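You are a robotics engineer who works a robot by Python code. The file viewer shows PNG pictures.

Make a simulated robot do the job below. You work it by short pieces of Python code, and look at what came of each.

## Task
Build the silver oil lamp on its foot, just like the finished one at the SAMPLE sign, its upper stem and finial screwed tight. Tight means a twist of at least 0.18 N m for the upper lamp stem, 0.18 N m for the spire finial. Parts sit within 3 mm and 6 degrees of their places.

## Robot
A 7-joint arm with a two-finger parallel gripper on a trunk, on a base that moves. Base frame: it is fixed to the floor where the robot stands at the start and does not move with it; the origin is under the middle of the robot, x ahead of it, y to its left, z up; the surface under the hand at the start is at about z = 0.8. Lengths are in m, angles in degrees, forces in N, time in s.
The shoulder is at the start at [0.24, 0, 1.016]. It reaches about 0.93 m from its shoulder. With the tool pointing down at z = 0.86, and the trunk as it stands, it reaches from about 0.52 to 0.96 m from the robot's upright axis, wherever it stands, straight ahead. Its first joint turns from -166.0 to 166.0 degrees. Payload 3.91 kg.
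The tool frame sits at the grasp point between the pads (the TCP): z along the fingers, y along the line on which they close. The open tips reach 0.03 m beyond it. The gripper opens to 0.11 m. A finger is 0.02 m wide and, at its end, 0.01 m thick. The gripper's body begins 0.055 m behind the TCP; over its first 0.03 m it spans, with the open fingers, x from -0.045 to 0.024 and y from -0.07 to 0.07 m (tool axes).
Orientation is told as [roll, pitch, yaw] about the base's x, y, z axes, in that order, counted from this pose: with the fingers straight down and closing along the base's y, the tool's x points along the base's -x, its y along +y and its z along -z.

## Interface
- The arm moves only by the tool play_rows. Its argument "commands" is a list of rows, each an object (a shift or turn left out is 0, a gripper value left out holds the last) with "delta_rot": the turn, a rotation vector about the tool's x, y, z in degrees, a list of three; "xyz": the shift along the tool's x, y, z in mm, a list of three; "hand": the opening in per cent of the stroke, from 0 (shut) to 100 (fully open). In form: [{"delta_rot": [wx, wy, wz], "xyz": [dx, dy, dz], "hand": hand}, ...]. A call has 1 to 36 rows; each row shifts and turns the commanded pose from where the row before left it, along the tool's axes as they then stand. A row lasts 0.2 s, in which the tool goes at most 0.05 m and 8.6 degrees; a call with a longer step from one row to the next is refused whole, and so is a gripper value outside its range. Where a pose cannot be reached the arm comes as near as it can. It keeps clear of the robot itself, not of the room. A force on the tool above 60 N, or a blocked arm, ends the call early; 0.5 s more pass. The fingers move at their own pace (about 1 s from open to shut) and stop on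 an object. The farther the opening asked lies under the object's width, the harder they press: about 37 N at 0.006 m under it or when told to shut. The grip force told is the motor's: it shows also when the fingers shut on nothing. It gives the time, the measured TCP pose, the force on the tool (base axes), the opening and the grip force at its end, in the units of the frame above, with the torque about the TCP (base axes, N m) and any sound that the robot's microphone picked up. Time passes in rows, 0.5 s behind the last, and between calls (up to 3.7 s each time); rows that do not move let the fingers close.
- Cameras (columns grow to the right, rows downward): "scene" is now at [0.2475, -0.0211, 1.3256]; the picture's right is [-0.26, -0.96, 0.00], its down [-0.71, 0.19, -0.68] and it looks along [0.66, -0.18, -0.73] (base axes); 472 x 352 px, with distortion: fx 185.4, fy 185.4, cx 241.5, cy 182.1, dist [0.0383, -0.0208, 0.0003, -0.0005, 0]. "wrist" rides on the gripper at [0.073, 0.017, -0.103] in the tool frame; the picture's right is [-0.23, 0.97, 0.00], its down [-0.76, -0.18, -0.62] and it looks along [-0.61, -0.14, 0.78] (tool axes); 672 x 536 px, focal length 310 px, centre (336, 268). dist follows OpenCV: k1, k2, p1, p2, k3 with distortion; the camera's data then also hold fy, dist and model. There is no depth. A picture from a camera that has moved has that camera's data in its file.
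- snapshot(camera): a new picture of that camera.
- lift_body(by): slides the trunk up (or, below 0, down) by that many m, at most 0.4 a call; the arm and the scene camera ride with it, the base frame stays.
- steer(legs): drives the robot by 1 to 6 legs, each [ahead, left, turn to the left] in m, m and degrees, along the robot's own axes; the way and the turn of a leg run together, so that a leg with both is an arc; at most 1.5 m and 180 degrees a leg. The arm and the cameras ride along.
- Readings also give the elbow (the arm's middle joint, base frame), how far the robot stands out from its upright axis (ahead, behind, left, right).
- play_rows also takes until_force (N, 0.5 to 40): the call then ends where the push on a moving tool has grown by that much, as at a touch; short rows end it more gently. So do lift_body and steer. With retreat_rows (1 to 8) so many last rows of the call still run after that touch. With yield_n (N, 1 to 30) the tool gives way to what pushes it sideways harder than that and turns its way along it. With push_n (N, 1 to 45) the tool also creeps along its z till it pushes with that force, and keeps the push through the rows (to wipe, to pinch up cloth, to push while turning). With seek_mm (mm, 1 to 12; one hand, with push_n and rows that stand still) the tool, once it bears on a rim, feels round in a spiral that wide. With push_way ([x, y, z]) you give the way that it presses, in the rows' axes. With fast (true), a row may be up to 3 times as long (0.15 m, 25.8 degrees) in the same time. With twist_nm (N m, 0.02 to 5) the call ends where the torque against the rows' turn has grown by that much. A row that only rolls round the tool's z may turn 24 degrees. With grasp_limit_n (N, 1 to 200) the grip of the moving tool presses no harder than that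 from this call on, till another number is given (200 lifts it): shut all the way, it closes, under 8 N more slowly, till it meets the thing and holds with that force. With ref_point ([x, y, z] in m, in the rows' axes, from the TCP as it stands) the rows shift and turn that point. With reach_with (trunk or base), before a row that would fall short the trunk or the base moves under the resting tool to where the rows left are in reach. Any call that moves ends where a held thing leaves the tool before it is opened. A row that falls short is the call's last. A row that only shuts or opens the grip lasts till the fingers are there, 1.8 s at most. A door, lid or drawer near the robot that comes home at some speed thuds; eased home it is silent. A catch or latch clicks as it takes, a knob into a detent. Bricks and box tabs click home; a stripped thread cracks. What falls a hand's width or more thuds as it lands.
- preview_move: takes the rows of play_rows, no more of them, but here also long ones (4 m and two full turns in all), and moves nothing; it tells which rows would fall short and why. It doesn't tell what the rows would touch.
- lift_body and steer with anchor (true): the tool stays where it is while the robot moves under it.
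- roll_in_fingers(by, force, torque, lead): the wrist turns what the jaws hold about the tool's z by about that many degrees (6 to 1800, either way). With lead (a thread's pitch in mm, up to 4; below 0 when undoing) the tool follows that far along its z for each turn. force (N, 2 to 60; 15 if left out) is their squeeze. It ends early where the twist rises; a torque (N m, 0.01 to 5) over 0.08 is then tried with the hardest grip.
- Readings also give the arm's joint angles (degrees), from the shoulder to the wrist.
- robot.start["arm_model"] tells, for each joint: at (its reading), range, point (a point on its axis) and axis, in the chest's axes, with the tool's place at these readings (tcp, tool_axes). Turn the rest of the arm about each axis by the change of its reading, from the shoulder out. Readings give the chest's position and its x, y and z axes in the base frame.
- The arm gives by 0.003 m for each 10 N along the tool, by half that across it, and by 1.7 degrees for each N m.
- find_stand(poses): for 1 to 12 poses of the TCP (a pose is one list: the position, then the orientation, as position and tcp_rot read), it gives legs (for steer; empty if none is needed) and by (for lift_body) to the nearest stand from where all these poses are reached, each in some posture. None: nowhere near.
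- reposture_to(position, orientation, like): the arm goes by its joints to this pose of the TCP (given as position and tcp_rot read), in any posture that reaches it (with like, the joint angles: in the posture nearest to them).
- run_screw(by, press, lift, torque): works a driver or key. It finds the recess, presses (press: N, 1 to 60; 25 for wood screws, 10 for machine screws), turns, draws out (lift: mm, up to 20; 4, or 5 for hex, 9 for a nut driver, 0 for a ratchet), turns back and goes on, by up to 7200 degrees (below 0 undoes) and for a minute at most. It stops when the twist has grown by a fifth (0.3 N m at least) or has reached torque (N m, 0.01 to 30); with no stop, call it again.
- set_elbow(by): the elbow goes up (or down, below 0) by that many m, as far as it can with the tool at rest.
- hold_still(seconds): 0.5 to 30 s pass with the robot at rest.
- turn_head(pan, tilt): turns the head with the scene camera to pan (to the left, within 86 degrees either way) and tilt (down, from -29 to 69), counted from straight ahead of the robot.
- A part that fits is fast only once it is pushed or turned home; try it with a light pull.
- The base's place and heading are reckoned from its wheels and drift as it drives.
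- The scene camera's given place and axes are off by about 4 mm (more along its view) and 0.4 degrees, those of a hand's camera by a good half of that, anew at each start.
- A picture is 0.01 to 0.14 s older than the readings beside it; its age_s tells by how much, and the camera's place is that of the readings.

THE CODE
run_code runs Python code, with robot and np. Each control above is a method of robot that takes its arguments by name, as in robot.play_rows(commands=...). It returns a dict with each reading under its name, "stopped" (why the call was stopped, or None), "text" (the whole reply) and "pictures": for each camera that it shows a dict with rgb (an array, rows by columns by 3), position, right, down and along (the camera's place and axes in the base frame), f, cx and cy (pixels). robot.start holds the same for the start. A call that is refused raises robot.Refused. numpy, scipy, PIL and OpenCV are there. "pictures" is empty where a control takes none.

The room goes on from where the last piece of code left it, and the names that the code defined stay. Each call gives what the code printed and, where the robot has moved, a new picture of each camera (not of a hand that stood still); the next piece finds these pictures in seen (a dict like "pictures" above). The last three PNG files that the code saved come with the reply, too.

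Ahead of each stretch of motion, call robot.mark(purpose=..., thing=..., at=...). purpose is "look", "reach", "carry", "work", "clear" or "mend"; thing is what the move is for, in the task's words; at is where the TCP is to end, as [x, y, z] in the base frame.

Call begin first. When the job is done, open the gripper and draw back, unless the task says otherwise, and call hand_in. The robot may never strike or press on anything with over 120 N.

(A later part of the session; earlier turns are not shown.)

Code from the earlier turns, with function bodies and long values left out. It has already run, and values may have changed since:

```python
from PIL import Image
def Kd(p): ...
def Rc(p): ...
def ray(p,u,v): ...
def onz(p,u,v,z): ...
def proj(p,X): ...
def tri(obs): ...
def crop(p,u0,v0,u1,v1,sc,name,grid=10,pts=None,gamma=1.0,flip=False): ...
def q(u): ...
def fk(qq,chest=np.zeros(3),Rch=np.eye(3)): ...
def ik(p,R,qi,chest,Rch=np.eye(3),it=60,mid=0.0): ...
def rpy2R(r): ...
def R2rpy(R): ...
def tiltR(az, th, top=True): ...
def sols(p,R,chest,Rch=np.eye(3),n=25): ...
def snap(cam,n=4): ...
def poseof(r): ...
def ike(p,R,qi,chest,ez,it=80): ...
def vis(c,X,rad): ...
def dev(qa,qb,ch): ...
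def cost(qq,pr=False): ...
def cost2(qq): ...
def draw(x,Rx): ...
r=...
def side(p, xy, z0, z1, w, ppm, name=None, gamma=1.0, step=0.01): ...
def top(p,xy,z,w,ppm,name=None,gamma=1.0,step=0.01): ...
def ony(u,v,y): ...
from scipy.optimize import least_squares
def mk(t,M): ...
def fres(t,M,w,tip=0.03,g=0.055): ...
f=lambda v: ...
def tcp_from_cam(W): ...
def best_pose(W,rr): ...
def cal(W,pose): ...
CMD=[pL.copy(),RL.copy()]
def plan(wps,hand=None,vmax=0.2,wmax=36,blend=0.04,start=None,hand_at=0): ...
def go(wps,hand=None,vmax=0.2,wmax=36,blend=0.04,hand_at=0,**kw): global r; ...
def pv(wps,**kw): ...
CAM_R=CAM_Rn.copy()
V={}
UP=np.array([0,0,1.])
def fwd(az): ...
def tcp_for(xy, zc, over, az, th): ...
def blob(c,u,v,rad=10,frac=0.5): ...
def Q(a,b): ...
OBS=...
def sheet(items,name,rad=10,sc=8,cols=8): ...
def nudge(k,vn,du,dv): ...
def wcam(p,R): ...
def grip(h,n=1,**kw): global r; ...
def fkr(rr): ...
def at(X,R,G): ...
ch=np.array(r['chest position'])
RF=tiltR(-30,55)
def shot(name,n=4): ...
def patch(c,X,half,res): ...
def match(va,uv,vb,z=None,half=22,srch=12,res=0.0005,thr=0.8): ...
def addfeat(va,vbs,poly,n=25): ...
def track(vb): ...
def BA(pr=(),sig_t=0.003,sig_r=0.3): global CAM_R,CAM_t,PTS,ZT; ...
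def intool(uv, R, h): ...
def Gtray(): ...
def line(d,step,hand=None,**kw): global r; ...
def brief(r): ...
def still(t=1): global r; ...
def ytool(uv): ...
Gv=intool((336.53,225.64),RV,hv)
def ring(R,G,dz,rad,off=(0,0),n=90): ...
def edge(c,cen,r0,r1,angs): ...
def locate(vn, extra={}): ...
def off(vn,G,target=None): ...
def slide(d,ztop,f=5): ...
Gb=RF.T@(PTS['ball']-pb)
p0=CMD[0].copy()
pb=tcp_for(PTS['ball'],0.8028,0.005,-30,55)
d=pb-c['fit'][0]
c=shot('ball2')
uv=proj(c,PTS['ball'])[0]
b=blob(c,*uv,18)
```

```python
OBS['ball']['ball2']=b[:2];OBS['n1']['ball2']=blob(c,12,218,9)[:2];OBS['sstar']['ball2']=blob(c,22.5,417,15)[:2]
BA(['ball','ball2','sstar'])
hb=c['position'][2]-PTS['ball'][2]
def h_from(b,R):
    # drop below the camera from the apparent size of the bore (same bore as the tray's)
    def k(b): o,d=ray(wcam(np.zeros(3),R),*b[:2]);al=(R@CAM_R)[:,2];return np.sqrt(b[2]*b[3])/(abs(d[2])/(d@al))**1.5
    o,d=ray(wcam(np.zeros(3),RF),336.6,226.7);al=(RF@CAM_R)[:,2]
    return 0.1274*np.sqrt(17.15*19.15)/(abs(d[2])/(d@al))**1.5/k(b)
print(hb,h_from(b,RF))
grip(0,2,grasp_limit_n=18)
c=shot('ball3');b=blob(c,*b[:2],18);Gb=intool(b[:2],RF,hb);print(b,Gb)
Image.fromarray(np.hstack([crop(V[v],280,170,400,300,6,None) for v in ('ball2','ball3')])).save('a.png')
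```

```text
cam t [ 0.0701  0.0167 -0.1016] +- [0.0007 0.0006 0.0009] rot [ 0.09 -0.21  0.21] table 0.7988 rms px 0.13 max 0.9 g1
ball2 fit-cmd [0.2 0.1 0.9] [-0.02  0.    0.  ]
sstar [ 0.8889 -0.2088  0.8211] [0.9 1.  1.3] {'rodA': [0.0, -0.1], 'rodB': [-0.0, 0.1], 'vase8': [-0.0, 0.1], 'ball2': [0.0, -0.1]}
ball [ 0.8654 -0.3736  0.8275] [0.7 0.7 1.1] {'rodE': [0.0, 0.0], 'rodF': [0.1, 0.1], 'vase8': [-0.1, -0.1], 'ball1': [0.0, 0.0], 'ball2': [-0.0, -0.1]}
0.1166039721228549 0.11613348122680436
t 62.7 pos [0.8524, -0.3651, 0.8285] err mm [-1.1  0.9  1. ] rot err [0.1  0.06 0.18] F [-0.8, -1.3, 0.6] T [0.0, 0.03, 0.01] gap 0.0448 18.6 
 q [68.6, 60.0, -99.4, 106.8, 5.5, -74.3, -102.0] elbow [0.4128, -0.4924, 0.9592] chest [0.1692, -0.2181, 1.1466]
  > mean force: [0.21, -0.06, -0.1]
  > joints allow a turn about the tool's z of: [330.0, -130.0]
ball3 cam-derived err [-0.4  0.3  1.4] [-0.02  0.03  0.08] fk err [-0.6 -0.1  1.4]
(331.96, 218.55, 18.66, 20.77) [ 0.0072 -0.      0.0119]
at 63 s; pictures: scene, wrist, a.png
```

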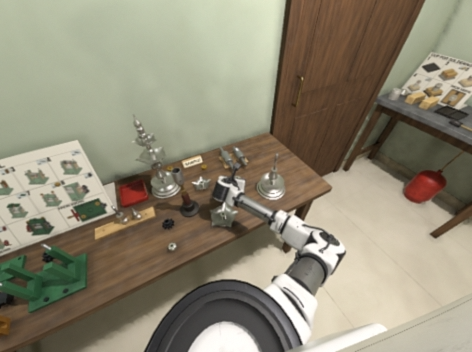

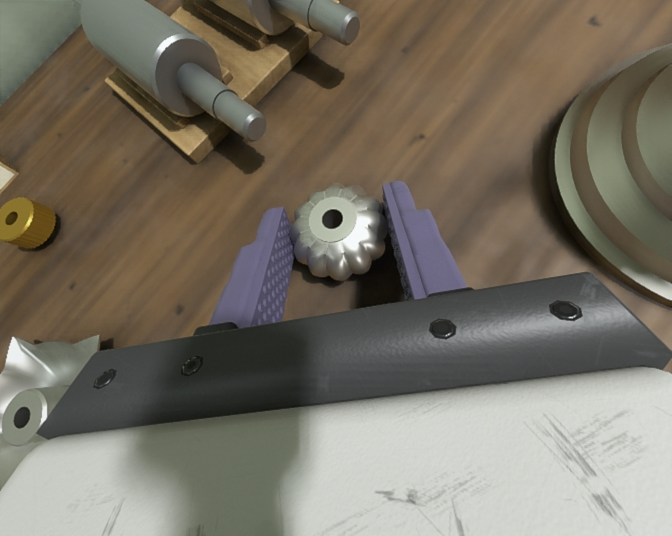

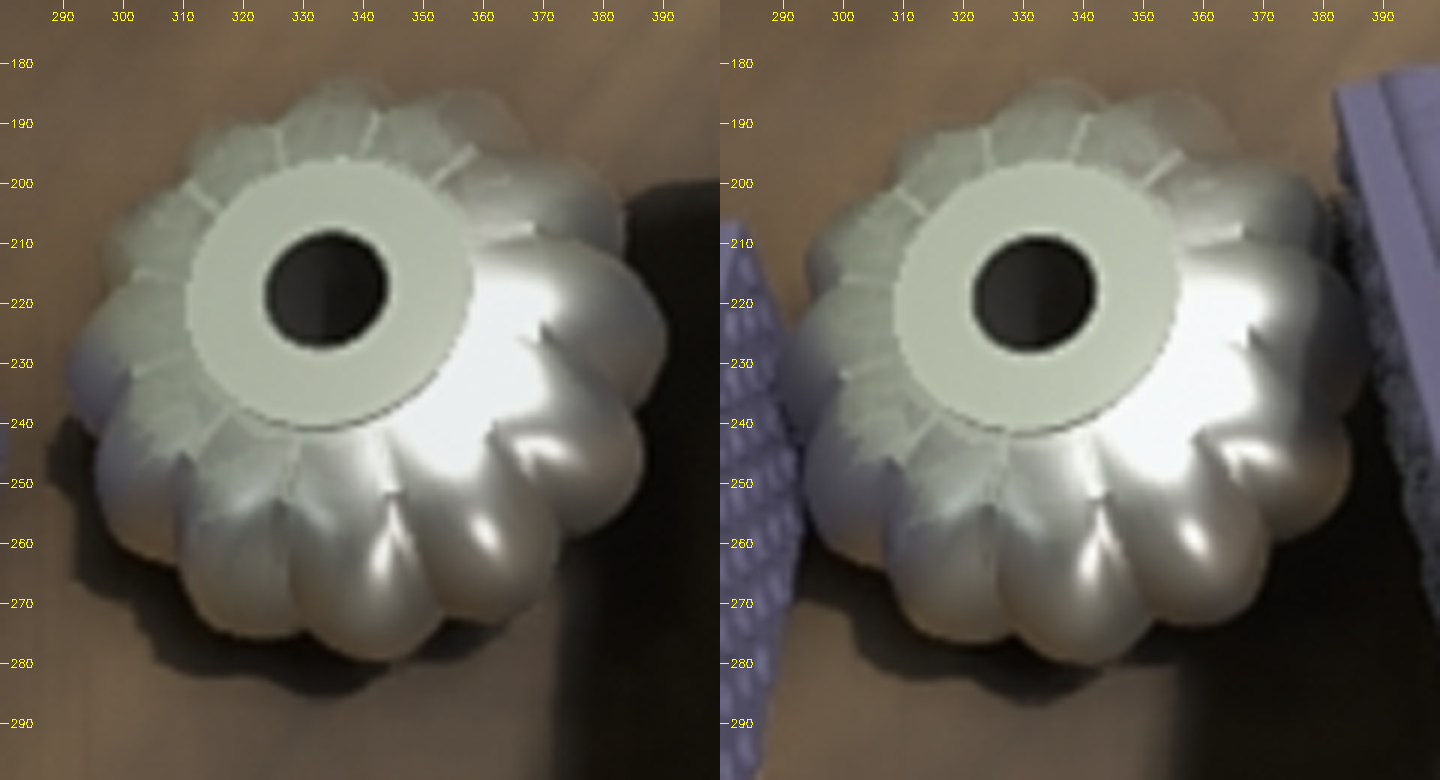

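```python
ROD=PTS['rod'].copy();BIAS=np.array([-0.0007,0.0007,0.0005])
robot.mark(purpose="carry",thing="ribbed ball onto the rod",at=at([*ROD[:2],0.953],RF,Gb).tolist())
p0=CMD[0].copy();pe=at(ROD+(0.029+0.006)*UP,RF,Gb)-BIAS
go([(p0+[0,0,0.05],RF),((0.83,-0.40,1.065),RF),(pe+0.02*UP,RF),(pe,RF)],vmax=0.17,blend=0.02)
d=off('ball4',Gb);c=V['ball4'];print(blob(c,*b[:2],18))
Image.fromarray(np.hstack([crop(V[v],280,170,400,320,6,None) for v in ('ball3','ball4')])).save('a.png')
```

```text
t 65.7 pos [0.7699, -0.5049, 1.0467] err mm [-0.9  2.1  0.9] rot err [0.1  0.06 0.18] F [-0.3, 0.3, -0.8] T [0.03, 0.04, 0.02] gap 0.0448 18.0 
 q [88.4, 72.6, -77.0, 122.0, 35.4, -79.0, -124.1] elbow [0.3132, -0.5597, 1.0454] chest [0.1693, -0.2181, 1.1466]
  > joints allow a turn about the tool's z of: [360.0, -80.0]
ball4 cam-derived err [-0.2  2.  -0.6] [0.04 0.08 0.03] fk err [-0.6  0.5  0.3]
tracked 16
ball4 n 16 rms 0.04 fit-cmd [0.1 1.1 0.1] [-0.   -0.02 -0.01]
hole-rod mm [ 0.82  0.43 34.57]
(331.96, 218.5, 18.87, 21.02)
at 66 s; pictures: scene, wrist, a.png
```

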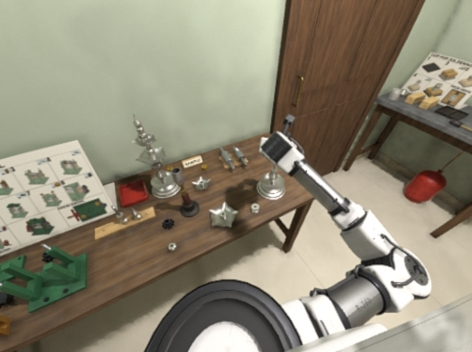

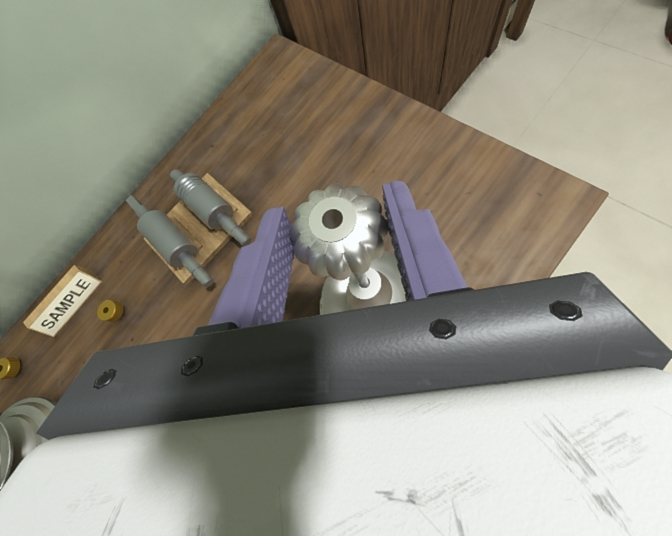

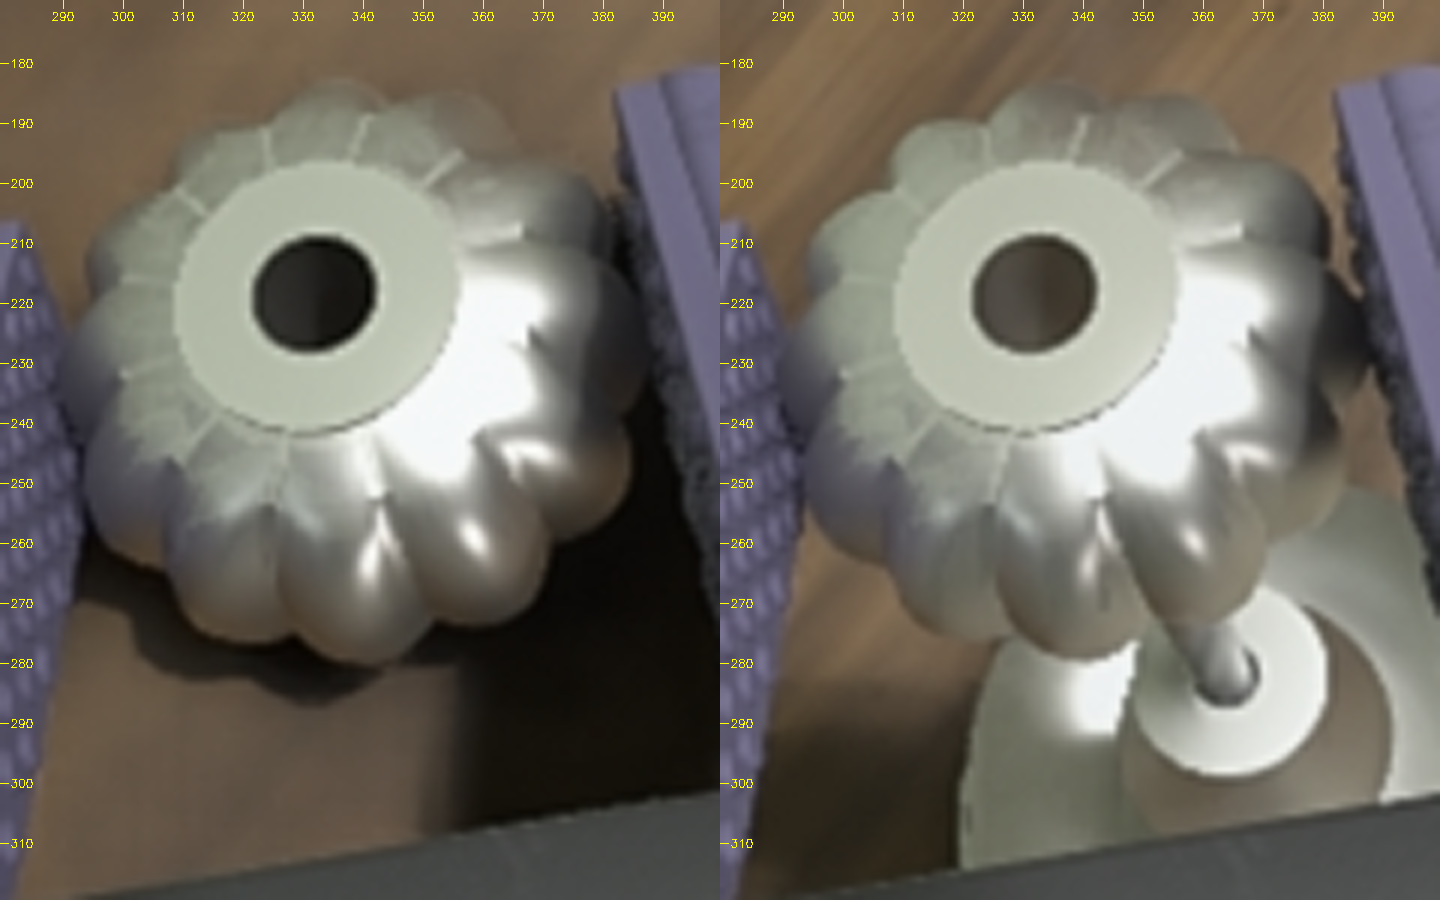

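```python
def enter(cor,depth,step=0.002,f=4):
    global r
    R=CMD[1];n=int(round(depth/step));cor=np.array([cor[0],cor[1],0.]);p0=CMD[0]+cor
    rows=[{"xyz":(1000*R.T@(cor-0.0005*UP)).tolist()}]+[{"xyz":(1000*R.T@(-step*UP)).tolist()}]*n
    r=robot.play_rows(commands=rows,until_force=f);CMD[0]=p0-(n*step+0.0005)*UP
    if r['stopped']: CMD[0][2]=r['position'][2];print('went mm',1000*(p0[2]-CMD[0][2]))
    brief(r)
enter([-0.0008,-0.0002],0.02)
st=r['stopped'];d=off('ball5',Gb);b5=blob(V['ball5'],*b[:2],18);print(b5)
if not st and np.hypot(b5[0]-b[0],b5[1]-b[1])<1.5:
    slide(d,0.9525);d=off('ball6',Gb);print('top z',PTS['rod'][2]+d[2])
```

```text
t 68.2 pos [0.7684, -0.5074, 1.0246] err mm [-1.6 -0.2 -0.7] rot err [0.15 0.03 0.16] F [0.7, 1.1, 0.3] T [0.0, -0.01, 0.01] gap 0.0448 18.0 
 q [89.4, 70.8, -79.3, 122.2, 33.0, -77.5, -123.9] elbow [0.3085, -0.5588, 1.0349] chest [0.1692, -0.218, 1.1466]
  > joints allow a turn about the tool's z of: [360.0, -80.0]
ball5 cam-derived err [1.  1.2 2.3] [0.14 0.09 0.21] fk err [-0.8  0.2  1.3]
tracked 16
ball5 n 16 rms 0.04 fit-cmd [-0.3  0.5  1. ] [ 0.03 -0.04  0.02]
hole-rod mm [-0.43 -0.35 14.98]
(331.96, 218.51, 18.7, 20.9)
t 70.1 pos [0.7683, -0.5058, 0.959] err mm [-2.1  1.1  0.6] rot err [0.1  0.06 0.18] F [2.4, 0.4, -0.3] T [0.01, -0.03, 0.01] gap 0.0448 17.9 
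 q [92.0, 65.4, -87.4, 121.1, 24.6, -72.3, -123.0] elbow [0.2919, -0.5457, 0.9958] chest [0.1694, -0.218, 1.1466]
  > joints allow a turn about the tool's z of: [350.0, -100.0]
went mm 5.519760859507894
t 72.2 pos [0.7699, -0.5066, 0.9529] err mm [-0.5  0.3  0. ] rot err [0.1  0.06 0.18] F [-0.1, 0.0, 0.4] T [-0.03, 0.01, -0.01] gap 0.0448 18.2 
 q [92.1, 64.9, -88.1, 120.8, 23.8, -71.8, -122.8] elbow [0.2935, -0.5454, 0.9952] chest [0.1691, -0.218, 1.1466]
  > joints allow a turn about the tool's z of: [350.0, -100.0]
  > stopped in row 8: the force on the tool changed by as much as was asked; the commanded pose now lies on the row's line, as far along as the tool got
ball6 cam-derived err [-1.   0.1 -0.4] [-0.01  0.2   0.07] fk err [-0.9  0.  -0.4]
tracked 18
ball6 n 18 rms 0.04 fit-cmd [-0.2 -0.1 -0.8] [ 0.03  0.02 -0.03]
hole-rod mm [  0.04  -0.76 -59.25]
top z 0.9511650430068387
at 72 s; pictures: scene, wrist
```

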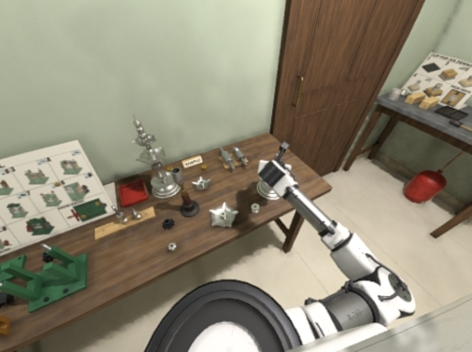

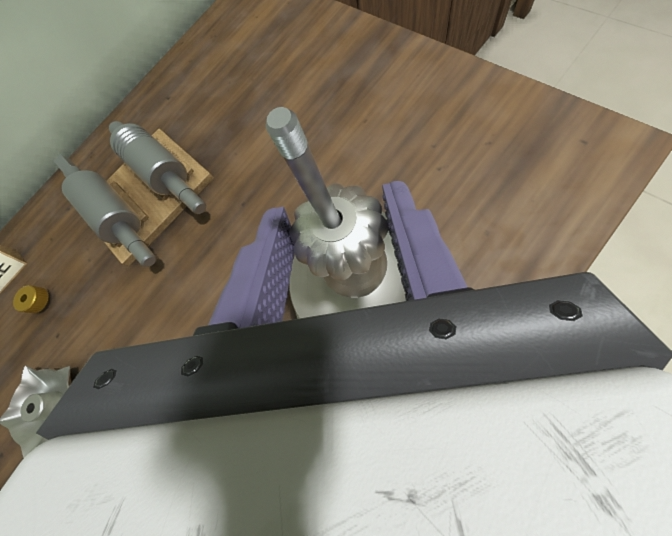

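```python
OBS['spool']={'w0':blob(V['w0'],*Q(268,906),4)[:2]};SP=onz(V['w0'],*OBS['spool']['w0'],0.821);print(SP)
RS=tiltR(-8,55);G0=Gtray();ps=at(SP,RS,G0)
p0=CMD[0].copy();wps=[(p0-0.06*fwd(-30)+0.005*UP,RF),(ps+0.09*UP,RS),(ps+0.05*UP,RS)]
pv(wps+[(ps,RS)]);print(ike(ps,RS,r['joint angles'],ch,0.97))
robot.mark(purpose="clear",thing="ribbed ball",at=wps[0][0].tolist())
grip(54,1)
robot.mark(purpose="reach",thing="spool-shaped spacer",at=ps.tolist())
go(wps,hand=45,hand_at=3,vmax=0.15,blend=0.02)
c=shot('sp1');track('sp1');uv=proj(c,SP)[0];print(uv);crop(c,280,190,420,320,6,'a.png')
```

```text
[ 0.6917 -0.4089  0.821 ]
9 every row is in reach
(array([ 112.669 ,   63.5363, -116.905 ,  132.9178,   14.1962,  -47.883 , -130.1313]), 0.0001, array([ 0.1762, -0.5195,  0.97  ]))
t 73.0 pos [0.7699, -0.5067, 0.9529] err mm [-0.5  0.2  0. ] rot err [0.1  0.06 0.18] F [-0.4, -0.2, 0.1] T [0.02, 0.0, -0.03] gap 0.0596 0.0 
 q [92.1, 64.9, -88.1, 120.8, 23.8, -71.8, -122.8] elbow [0.2935, -0.5454, 0.9952] chest [0.1692, -0.2181, 1.1466]
  > mean force: [0.13, -0.01, 0.06]
  > joints allow a turn about the tool's z of: [350.0, -100.0]
t 75.1 pos [0.6774, -0.4042, 0.8849] err mm [0.2 2.8 1.4] rot err [-0.28  0.04 -0.31] F [-0.5, 0.0, 0.5] T [0.01, 0.0, -0.02] gap 0.0495 0.1 
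 q [112.5, 62.8, -109.8, 137.6, 21.3, -54.5, -134.6] elbow [0.1809, -0.5223, 0.9728] chest [0.1694, -0.2178, 1.1466]
  > joints allow a turn about the tool's z of: [20.0, -110.0]
sp1 cam-derived err [0.5 1.2 0.2] [-0.33 -0.07 -0.34] fk err [0.4 1.1 0.3]
tracked 0
[354.2157 259.2464]
at 75 s; pictures: scene, wrist, a.png
```

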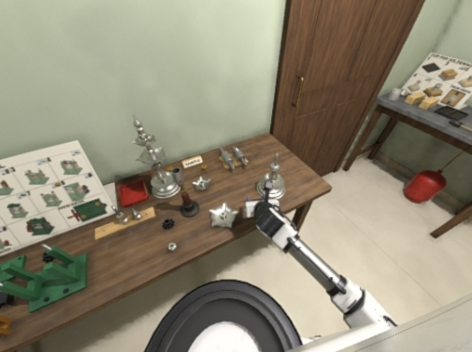

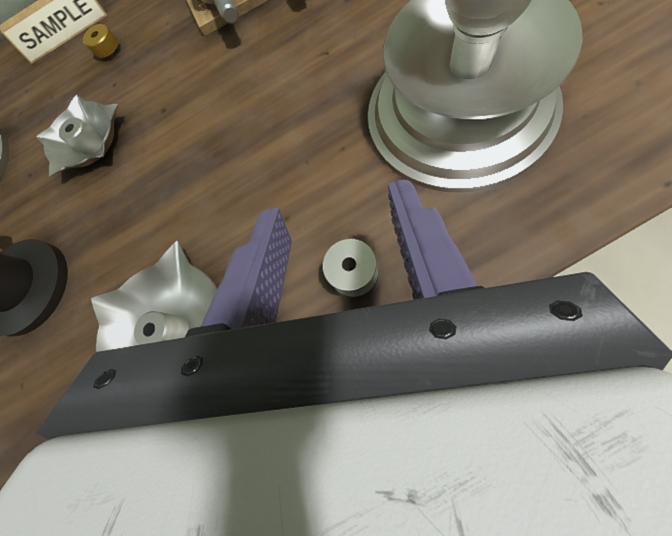

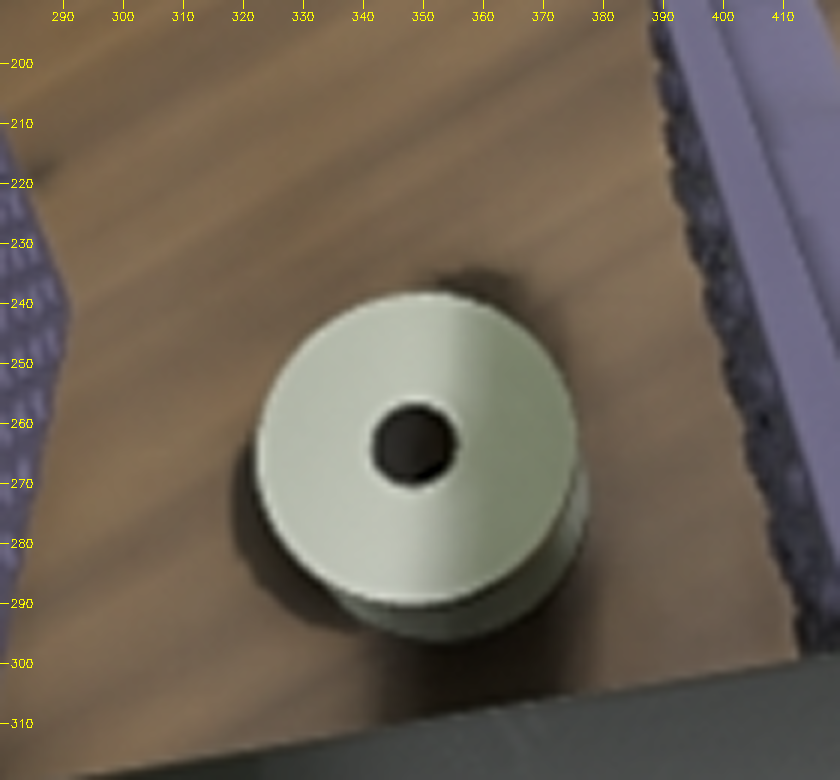

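```python
b=blob(c,348.7,263.7,13);OBS['spool']['sp1']=b[:2];print(b,c['position'][2]-h_from(b,RS))
OBS['star']={'sp1':blob(c,149,329,9)[:2],'w1':blob(V['w1'],254.8,255.3,5)[:2]};OBS['sstar']['sp1']=blob(c,69.5,128,7)[:2]
BA(['spool','star','sstar','sp1'])
G0=Gtray();d=at(PTS['spool'],RS,G0)-c['fit'][0]+0.001*UP;print(d)
go([(CMD[0]+[d[0],d[1]+0.0005,-0.018],RS),(CMD[0]+d+[0,0.0005,0],RS)],vmax=0.08,blend=0.01)
c=shot('sp2');b=blob(c,336,228,18);print(b,ytool(b[:2]),h_from(b,RS))
```

```text
(348.76, 263.77, 13.19, 14.09) 0.8193876477337906
cam t [ 0.0703  0.0169 -0.1017] +- [0.0006 0.0006 0.0009] rot [ 0.08 -0.23  0.27] table 0.799 rms px 0.12 max 0.9 g1
sp1 fit-cmd [0.9 0.4 0.4] [-0.04  0.   -0.16]
sstar [ 0.889  -0.2085  0.8213] [0.9 1.  1.2] {'rodA': [-0.1, -0.0], 'rodB': [-0.1, 0.1], 'vase8': [-0.0, 0.1], 'ball2': [0.0, -0.0], 'sp1': [0.2, -0.1]}
spool [ 0.69   -0.4061  0.8233] [0.8 0.7 1.3] {'w0': [0.0, 0.0], 'sp1': [0.0, 0.0]}
star [ 0.6904 -0.2704  0.8238] [0.8 0.7 1.3] {'sp1': [-0.0, -0.0], 'w1': [-0.1, -0.1]}
[-0.0026  0.0026 -0.0472]
t 76.6 pos [0.6734, -0.4042, 0.8348] err mm [-1.2 -0.3 -1.5] rot err [-0.28  0.04 -0.41] F [-0.6, 0.0, -0.4] T [0.0, 0.01, 0.04] gap 0.0495 0.1 
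 q [115.4, 59.5, -117.0, 133.9, 14.6, -49.7, -135.0] elbow [0.1694, -0.5026, 0.9497] chest [0.1694, -0.2178, 1.1464]
  > joints allow a turn about the tool's z of: [0.0, -130.0]
sp2 cam-derived err [-0.2  0.4 -1.9] [-0.3  -0.06 -0.37] fk err [-1.  -0.4 -1. ]
(333.95, 225.37, 16.92, 18.84) -0.0010903453768555174 0.12872732910008852
at 77 s; pictures: scene, wrist
```

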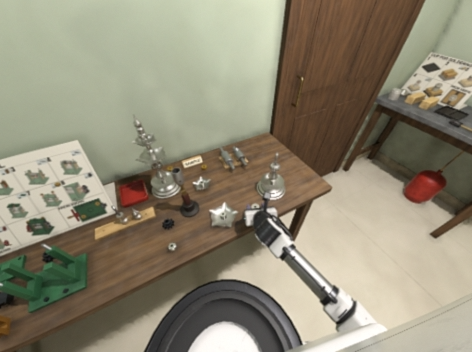

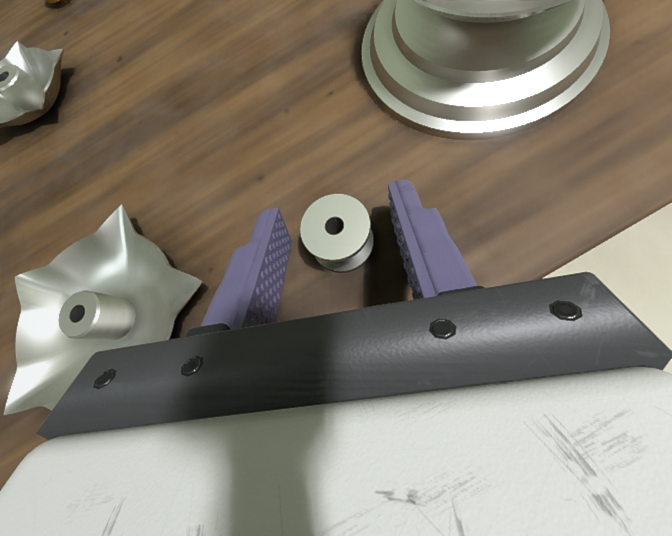

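```python
OBS['spool']['sp2']=b[:2];OBS['star']['sp2']=blob(c,77.5,313.5,13)[:2]
BA(['spool','star','sp2'])
print(c['position'][2]-PTS['spool'][2])
def shiftgrip(dy,limit,dz=0):
    global r
    dd=np.array([0,dy,0])+CMD[1].T@(dz*UP)
    r=robot.play_rows(commands=[{"xyz":(1000*dd).tolist()},{"hand":0},{"hand":0}],grasp_limit_n=limit);CMD[0]=CMD[0]+CMD[1]@dd;brief(r)
shiftgrip(-0.001,15)
c=shot('sp3');b=blob(c,336,226,18);print(b,ytool(b[:2]),h_from(b,RS),c['position'][2]-PTS['spool'][2])
Image.fromarray(np.hstack([crop(V[v],280,170,400,300,6,None) for v in ('sp2','sp3')])).save('a.png')
```

```text
cam t [ 0.0703  0.017  -0.1017] +- [0.0006 0.0006 0.0009] rot [ 0.08 -0.24  0.28] table 0.799 rms px 0.12 max 0.9 g1
sp2 fit-cmd [-0.2 -0.5 -1.1] [ 0.01 -0.   -0.06]
spool [ 0.6899 -0.4058  0.8237] [0.8 0.6 1.3] {'w0': [0.0, 0.1], 'sp1': [-0.1, -0.0], 'sp2': [0.1, 0.1]}
star [ 0.6903 -0.2703  0.824 ] [0.8 0.7 1.2] {'sp1': [-0.0, 0.1], 'w1': [-0.0, -0.2], 'sp2': [-0.0, -0.1]}
0.1274393013695977
t 78.7 pos [0.6743, -0.4024, 0.835] err mm [-0.4  0.6 -1.3] rot err [-0.27  0.14  0.19] F [0.2, -0.1, -0.1] T [-0.01, 0.01, 0.02] gap 0.0309 13.2 
 q [115.2, 59.8, -117.1, 133.7, 14.9, -49.2, -135.1] elbow [0.1679, -0.5031, 0.9543] chest [0.1694, -0.2178, 1.1465]
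  > mean force: [-0.02, -0.22, 0.2]
  > joints allow a turn about the tool's z of: [0.0, -120.0]
sp3 cam-derived err [-1.1  0.8 -1.6] [-0.3   0.02  0.12] fk err [-0.8 -0.6 -2.2]
(336.18, 224.82, 17.19, 19.02) -4.22308933938238e-05 0.12729821567996327 0.12767847348056494
at 79 s; pictures: scene, wrist, a.png
```

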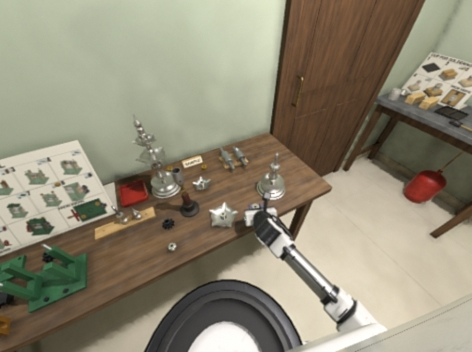

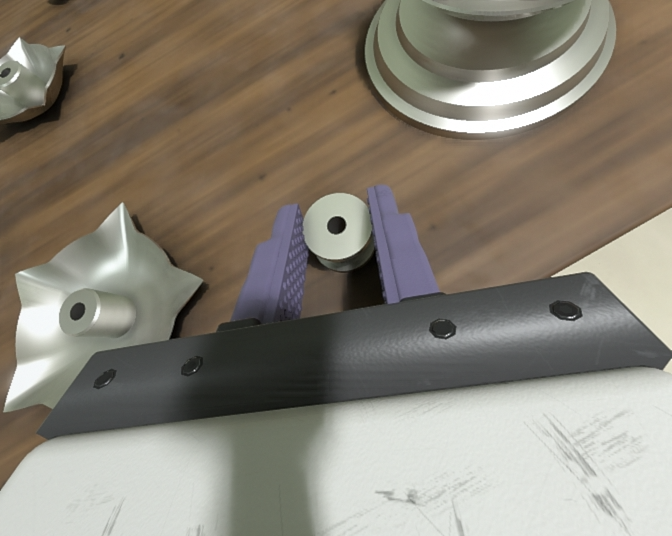

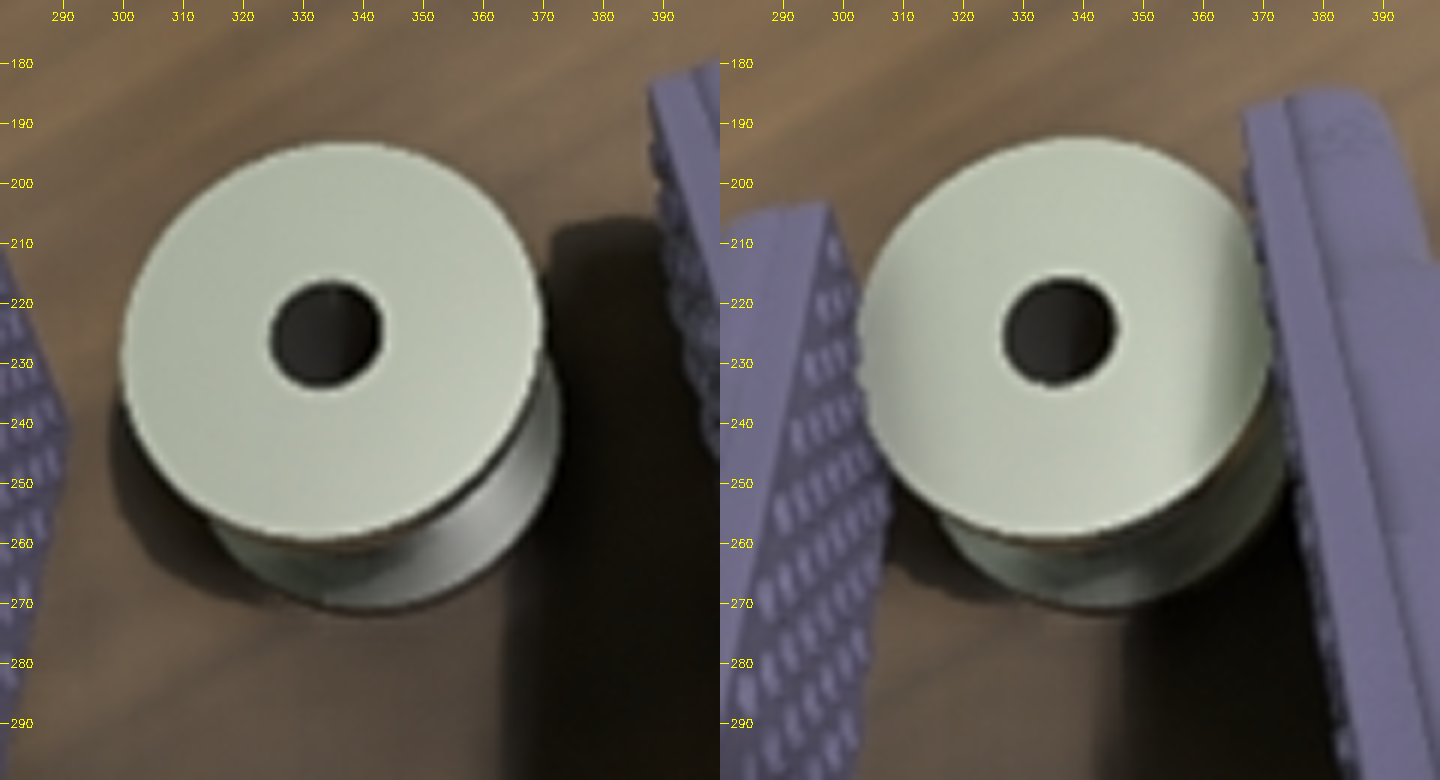

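```python
Gs=intool(b[:2],RF,0.1273);ROD=PTS['rod'].copy();BIAS=np.array([-0.0003,0.0008,0.0003])
robot.mark(purpose="carry",thing="spool-shaped spacer onto the rod",at=at([*ROD[:2],0.975],RF,Gs).tolist())
p0=CMD[0].copy();pe=at(ROD+(0.024+0.006)*UP,RF,Gs)-BIAS
go([(p0+[0.003,0,0.04],RS),((0.725,-0.44,1.065),tiltR(-24,55)),(pe+0.02*UP,RF),(pe,RF)],vmax=0.17,blend=0.02)
d=off('sp4',Gs);c=V['sp4'];print(blob(c,*b[:2],18))
Image.fromarray(np.hstack([crop(V[v],280,170,400,320,6,None) for v in ('sp3','sp4')])).save('a.png')
```

```text
t 81.6 pos [0.7684, -0.5047, 1.0507] err mm [-0.4  1.5 -1. ] rot err [-0.   -0.12  0.08] F [0.0, -0.5, -0.4] T [0.0, 0.01, -0.03] gap 0.0309 13.3 
 q [88.8, 73.7, -77.1, 122.5, 35.9, -79.0, -123.2] elbow [0.3112, -0.5677, 1.0527] chest [0.1694, -0.2178, 1.1461]
  > joints allow a turn about the tool's z of: [360.0, -80.0]
sp4 cam-derived err [-0.2  1.4 -0.7] [-0.11 -0.1  -0.07] fk err [-1.1 -0.2 -1.2]
tracked 18
sp4 n 18 rms 0.06 fit-cmd [-0.3  0.6 -0.3] [-0.05 -0.13 -0.12]
hole-rod mm [ 0.02 -0.24 29.4 ]
(336.22, 224.76, 17.31, 19.26)
at 82 s; pictures: scene, wrist, a.png
```

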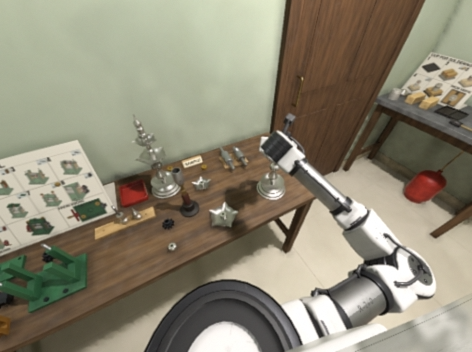

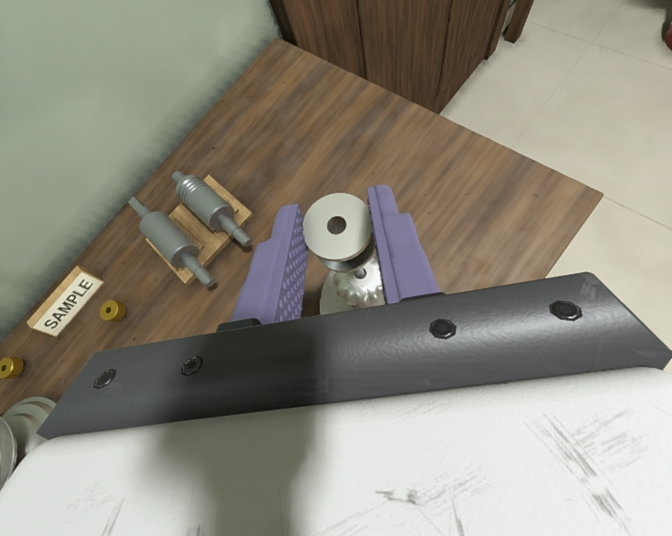

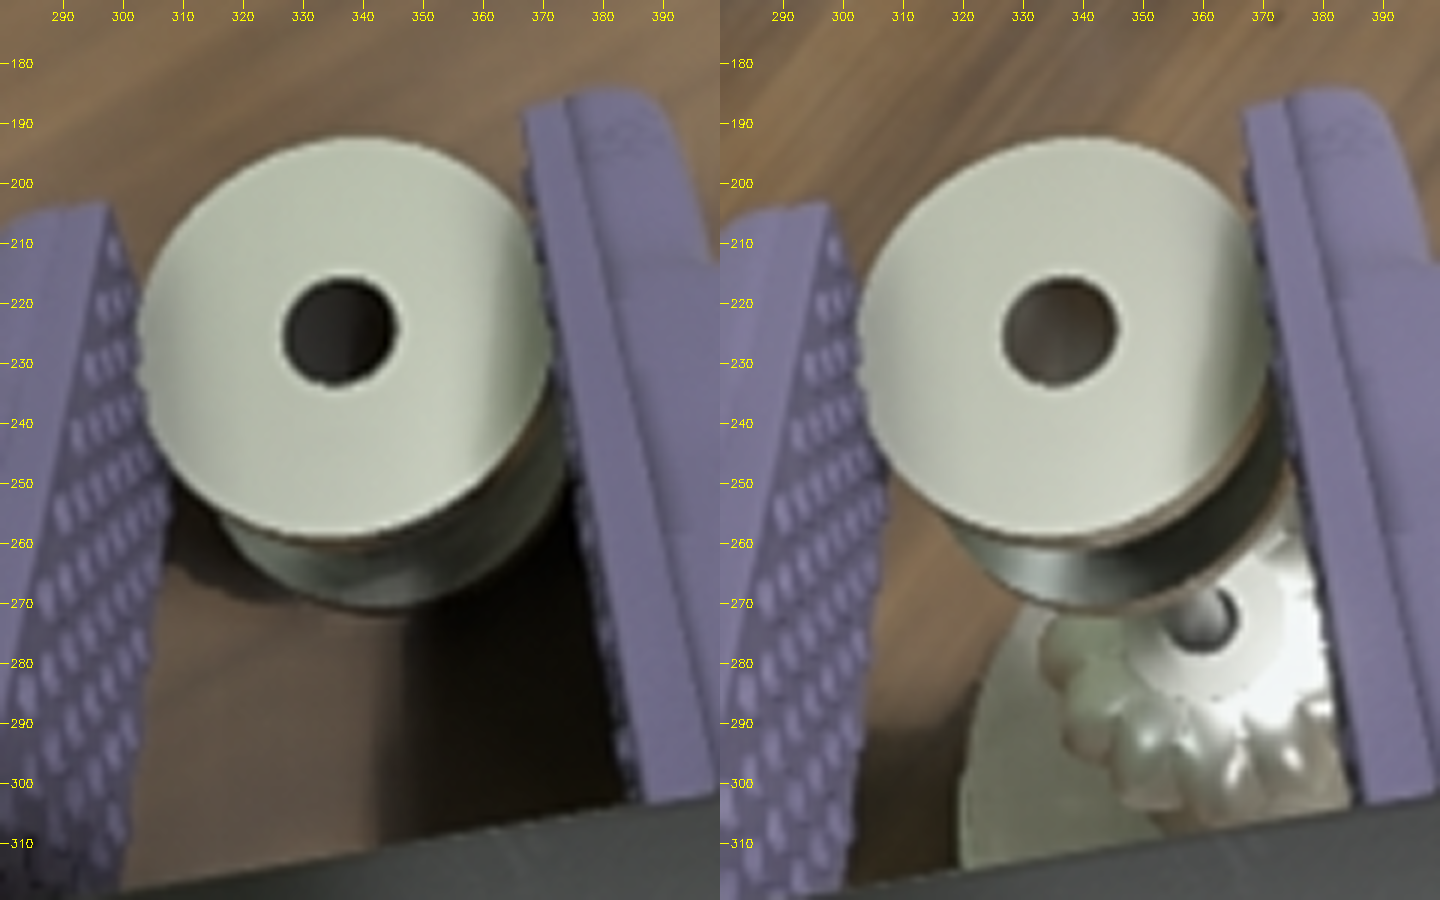

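```python
enter([0,0.0004],0.018)
st=r['stopped'];d=off('sp5',Gs);b5=blob(V['sp5'],*b[:2],18);print(b5)
if not st and np.hypot(b5[0]-b[0],b5[1]-b[1])<1.5:
    slide(d,0.9755);d=off('sp6',Gs);print('top z',PTS['rod'][2]+d[2])
crop(V['w2'],340,70,520,250,7,'a.png')
Image.fromarray(np.hstack([top(V['sp2'],PTS['star'],0.816,0.08,4000),top(V['sp1'],PTS['sstar'],0.816,0.08,4000)])).save('b.png')
Image.fromarray(np.hstack([top(V['vase1'],(0.925,-0.05),0.803,0.08,4000),top(V['rodA'],(0.925,-0.05),0.803,0.08,4000)])).save('c.png')
```

```text
t 83.9 pos [0.7685, -0.5057, 1.0343] err mm [-0.3  0.1  1.1] rot err [ 0.05 -0.14  0.16] F [-0.2, 1.2, 0.6] T [0.03, -0.01, 0.02] gap 0.0309 13.6 
 q [89.4, 72.2, -79.2, 122.5, 33.8, -77.7, -123.0] elbow [0.3053, -0.5637, 1.043] chest [0.1695, -0.2178, 1.1461]
  > joints allow a turn about the tool's z of: [360.0, -80.0]
sp5 cam-derived err [ 0.1 -1.6  0.1] [-0.21 -0.11 -0.04] fk err [-0.4 -0.3 -0.7]
tracked 17
sp5 n 17 rms 0.05 fit-cmd [ 0.1 -0.5  0.3] [-0.03 -0.11 -0.12]
hole-rod mm [ 0.41 -0.9  11.52]
(336.11, 224.17, 15.53, 19.56)
t 85.2 pos [0.7675, -0.5049, 0.992] err mm [-1.   0.2 -0.5] rot err [ 0.05 -0.14  0.16] F [0.8, 0.9, -0.6] T [-0.02, 0.01, 0.03] gap 0.0309 13.0 
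 q [90.9, 68.8, -84.2, 122.4, 28.5, -74.9, -122.2] elbow [0.3013, -0.5545, 1.0212] chest [0.1694, -0.2178, 1.1461]
  > joints allow a turn about the tool's z of: [350.0, -90.0]
went mm 4.707592031462204
t 87.3 pos [0.7676, -0.5046, 0.9878] err mm [-0.9  0.5  0. ] rot err [-0.25 -0.43  0.1 ] F [-0.8, 0.4, 0.3] T [-0.01, 0.06, 0.02] gap 0.0309 13.6 
 q [91.2, 68.3, -84.9, 122.3, 27.5, -74.3, -122.2] elbow [0.2966, -0.5521, 1.0178] chest [0.1703, -0.2171, 1.1466]
  > joints allow a turn about the tool's z of: [350.0, -90.0]
  > stopped in row 8: the force on the tool changed by as much as was asked; the commanded pose now lies on the row's line, as far along as the tool got
sp6 cam-derived err [-0.7 -0.  -2. ] [-0.18 -0.23 -0.  ] fk err [ 0.4  0.2 -1. ]
tracked 17
sp6 n 17 rms 0.09 fit-cmd [-0.1 -0.4 -0.5] [-0.18 -0.29 -0.13]
hole-rod mm [ -0.08  -0.11 -34.61]
top z 0.9760332552826471
at 87 s; pictures: scene, wrist, a.png, b.png, c.png
```

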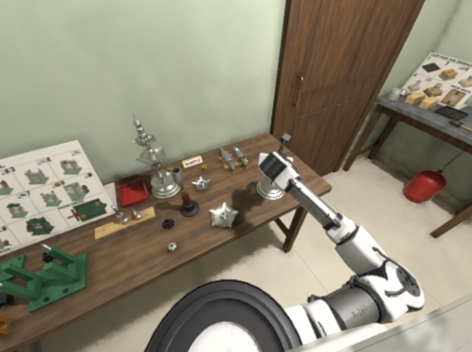

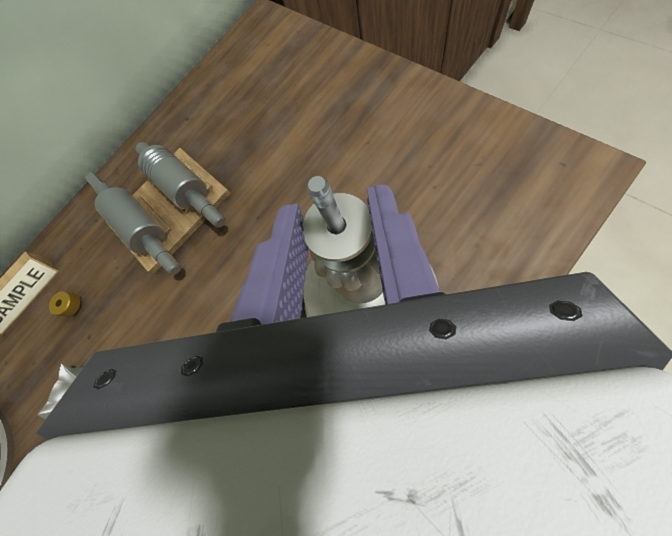

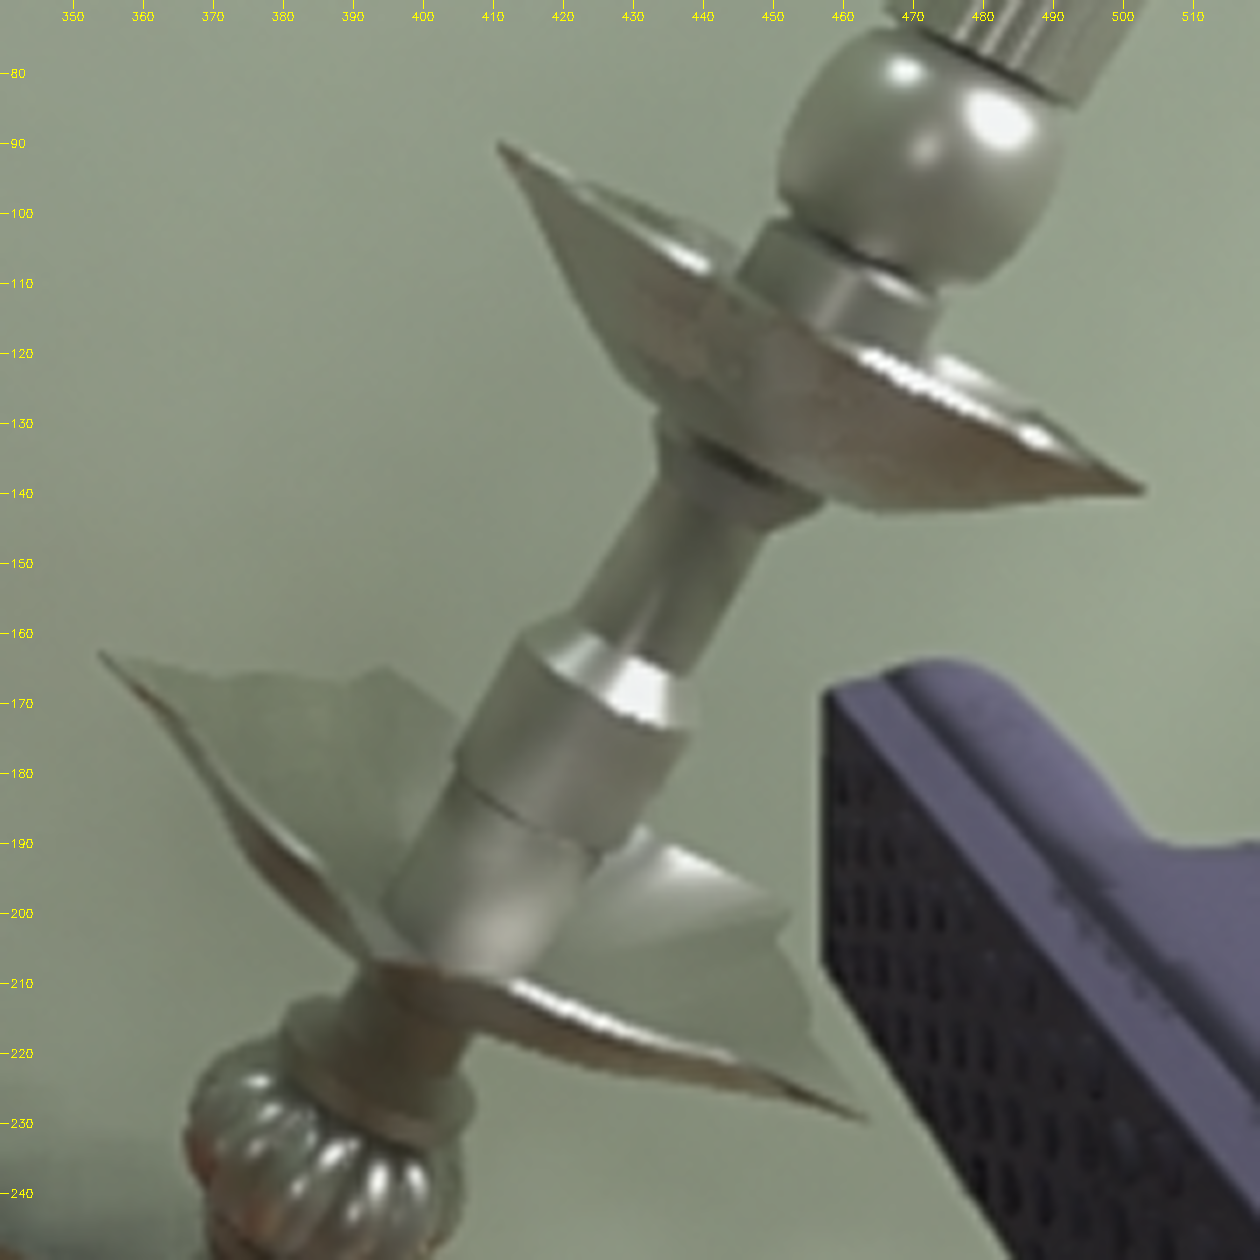

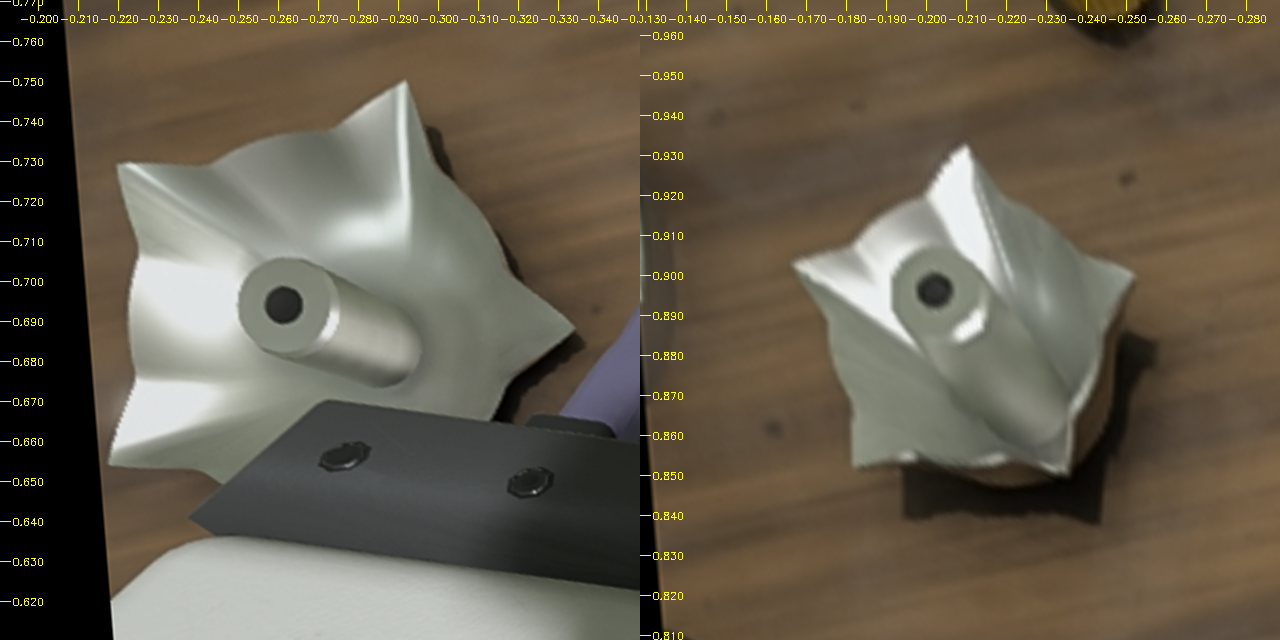

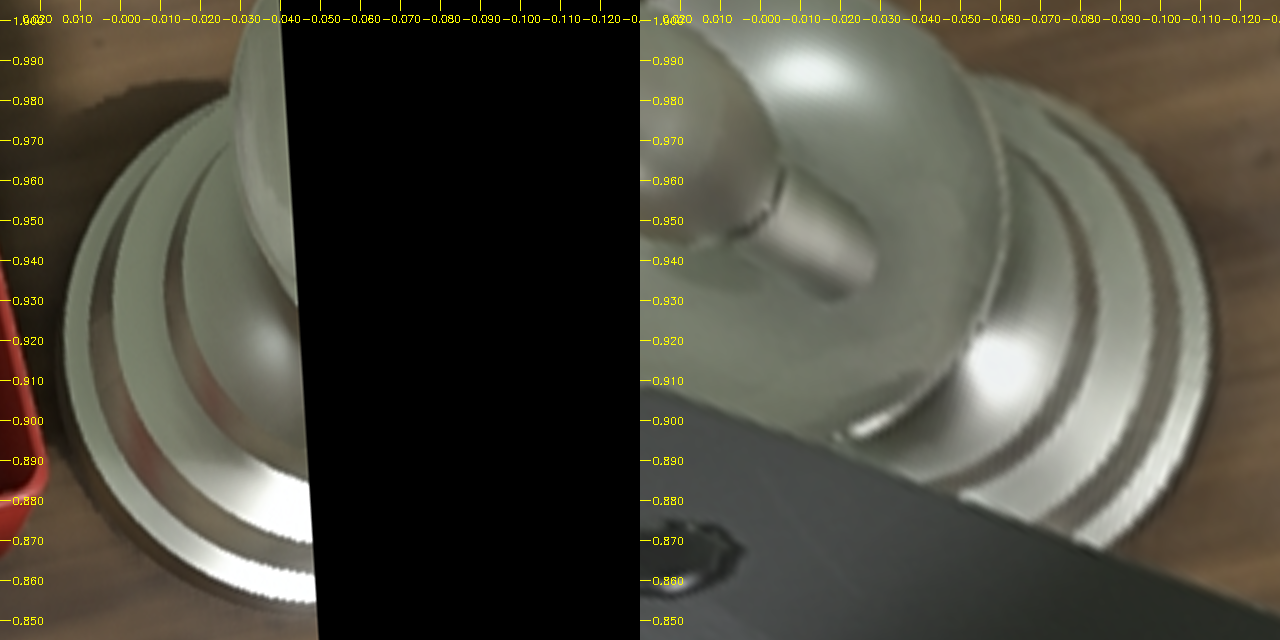

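```python
def starfit(c,uvs,ks,x0,fix):
    def f(x):
        a=np.radians(x[3]+72*np.array(ks));X=np.c_[x[0]+x[4]*np.cos(a),x[1]+x[4]*np.sin(a),x[2]+0*a]
        return np.r_[(proj(c,X)-uvs).ravel(),(x-x0)/fix]
    o=least_squares(f,np.array(x0,float),x_scale=[1e-3,1e-3,1e-3,1,1e-3]);print(o.x,np.abs(o.fun).max().round(2));return o.x
starfit(V['w2'],[(392.5,207),(463.5,229.5),(452.5,199.5),(394.5,165),(353.5,162.7)],[0,1,2,3,4],[0.92,-0.05,0.99,175,0.064],[.003,.003,1,100,.002])
starfit(V['w2'],[(503.5,139.5),(410.5,90)],[1,4],[0.92,-0.049,1.068,175,0.045],[.002,.0005,1,100,.001])
RS=tiltR(5,55);RF2=tiltR(-16,55);G0=Gtray();ps=at(PTS['star'],RS,G0)
p0=CMD[0].copy();wps=[(p0-0.045*fwd(-30)+0.01*UP,RF),((0.72,-0.35,0.97),tiltR(-5,55)),(ps+[0.012,-0.006,0.05],RS)]
pe=at(ROD+0.031*UP,RF2,G0)
pv(wps+[(ps,RS),(ps+[0.005,0,0.03],RS),((0.735,-0.37,1.065),tiltR(-8,55)),(pe+0.02*UP,RF2),(pe-0.04*UP,RF2)])
for p_,R_ in wps+[(ps,RS),(pe,RF2)]: print(ike(p_,R_,r['joint angles'],ch,1.0)[0].round())
```

```text
[  0.9203  -0.0496   0.991  175.0642   0.0634] 0.7
[  0.9202  -0.049    1.0657 179.8038   0.0447] 0.33
23 every row is in reach
[  95.   66.  -84.  131.   28.  -80. -123.]
[  95.   67.  -93.  140.   31.  -68. -130.]
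[  96.   69. -114.  143.   15.  -57. -123.]
[  96.   69. -124.  140.    4.  -53. -115.]
[  90.   64.  -69.  120.   45.  -74. -147.]
at 87 s; pictures: scene, wrist
```

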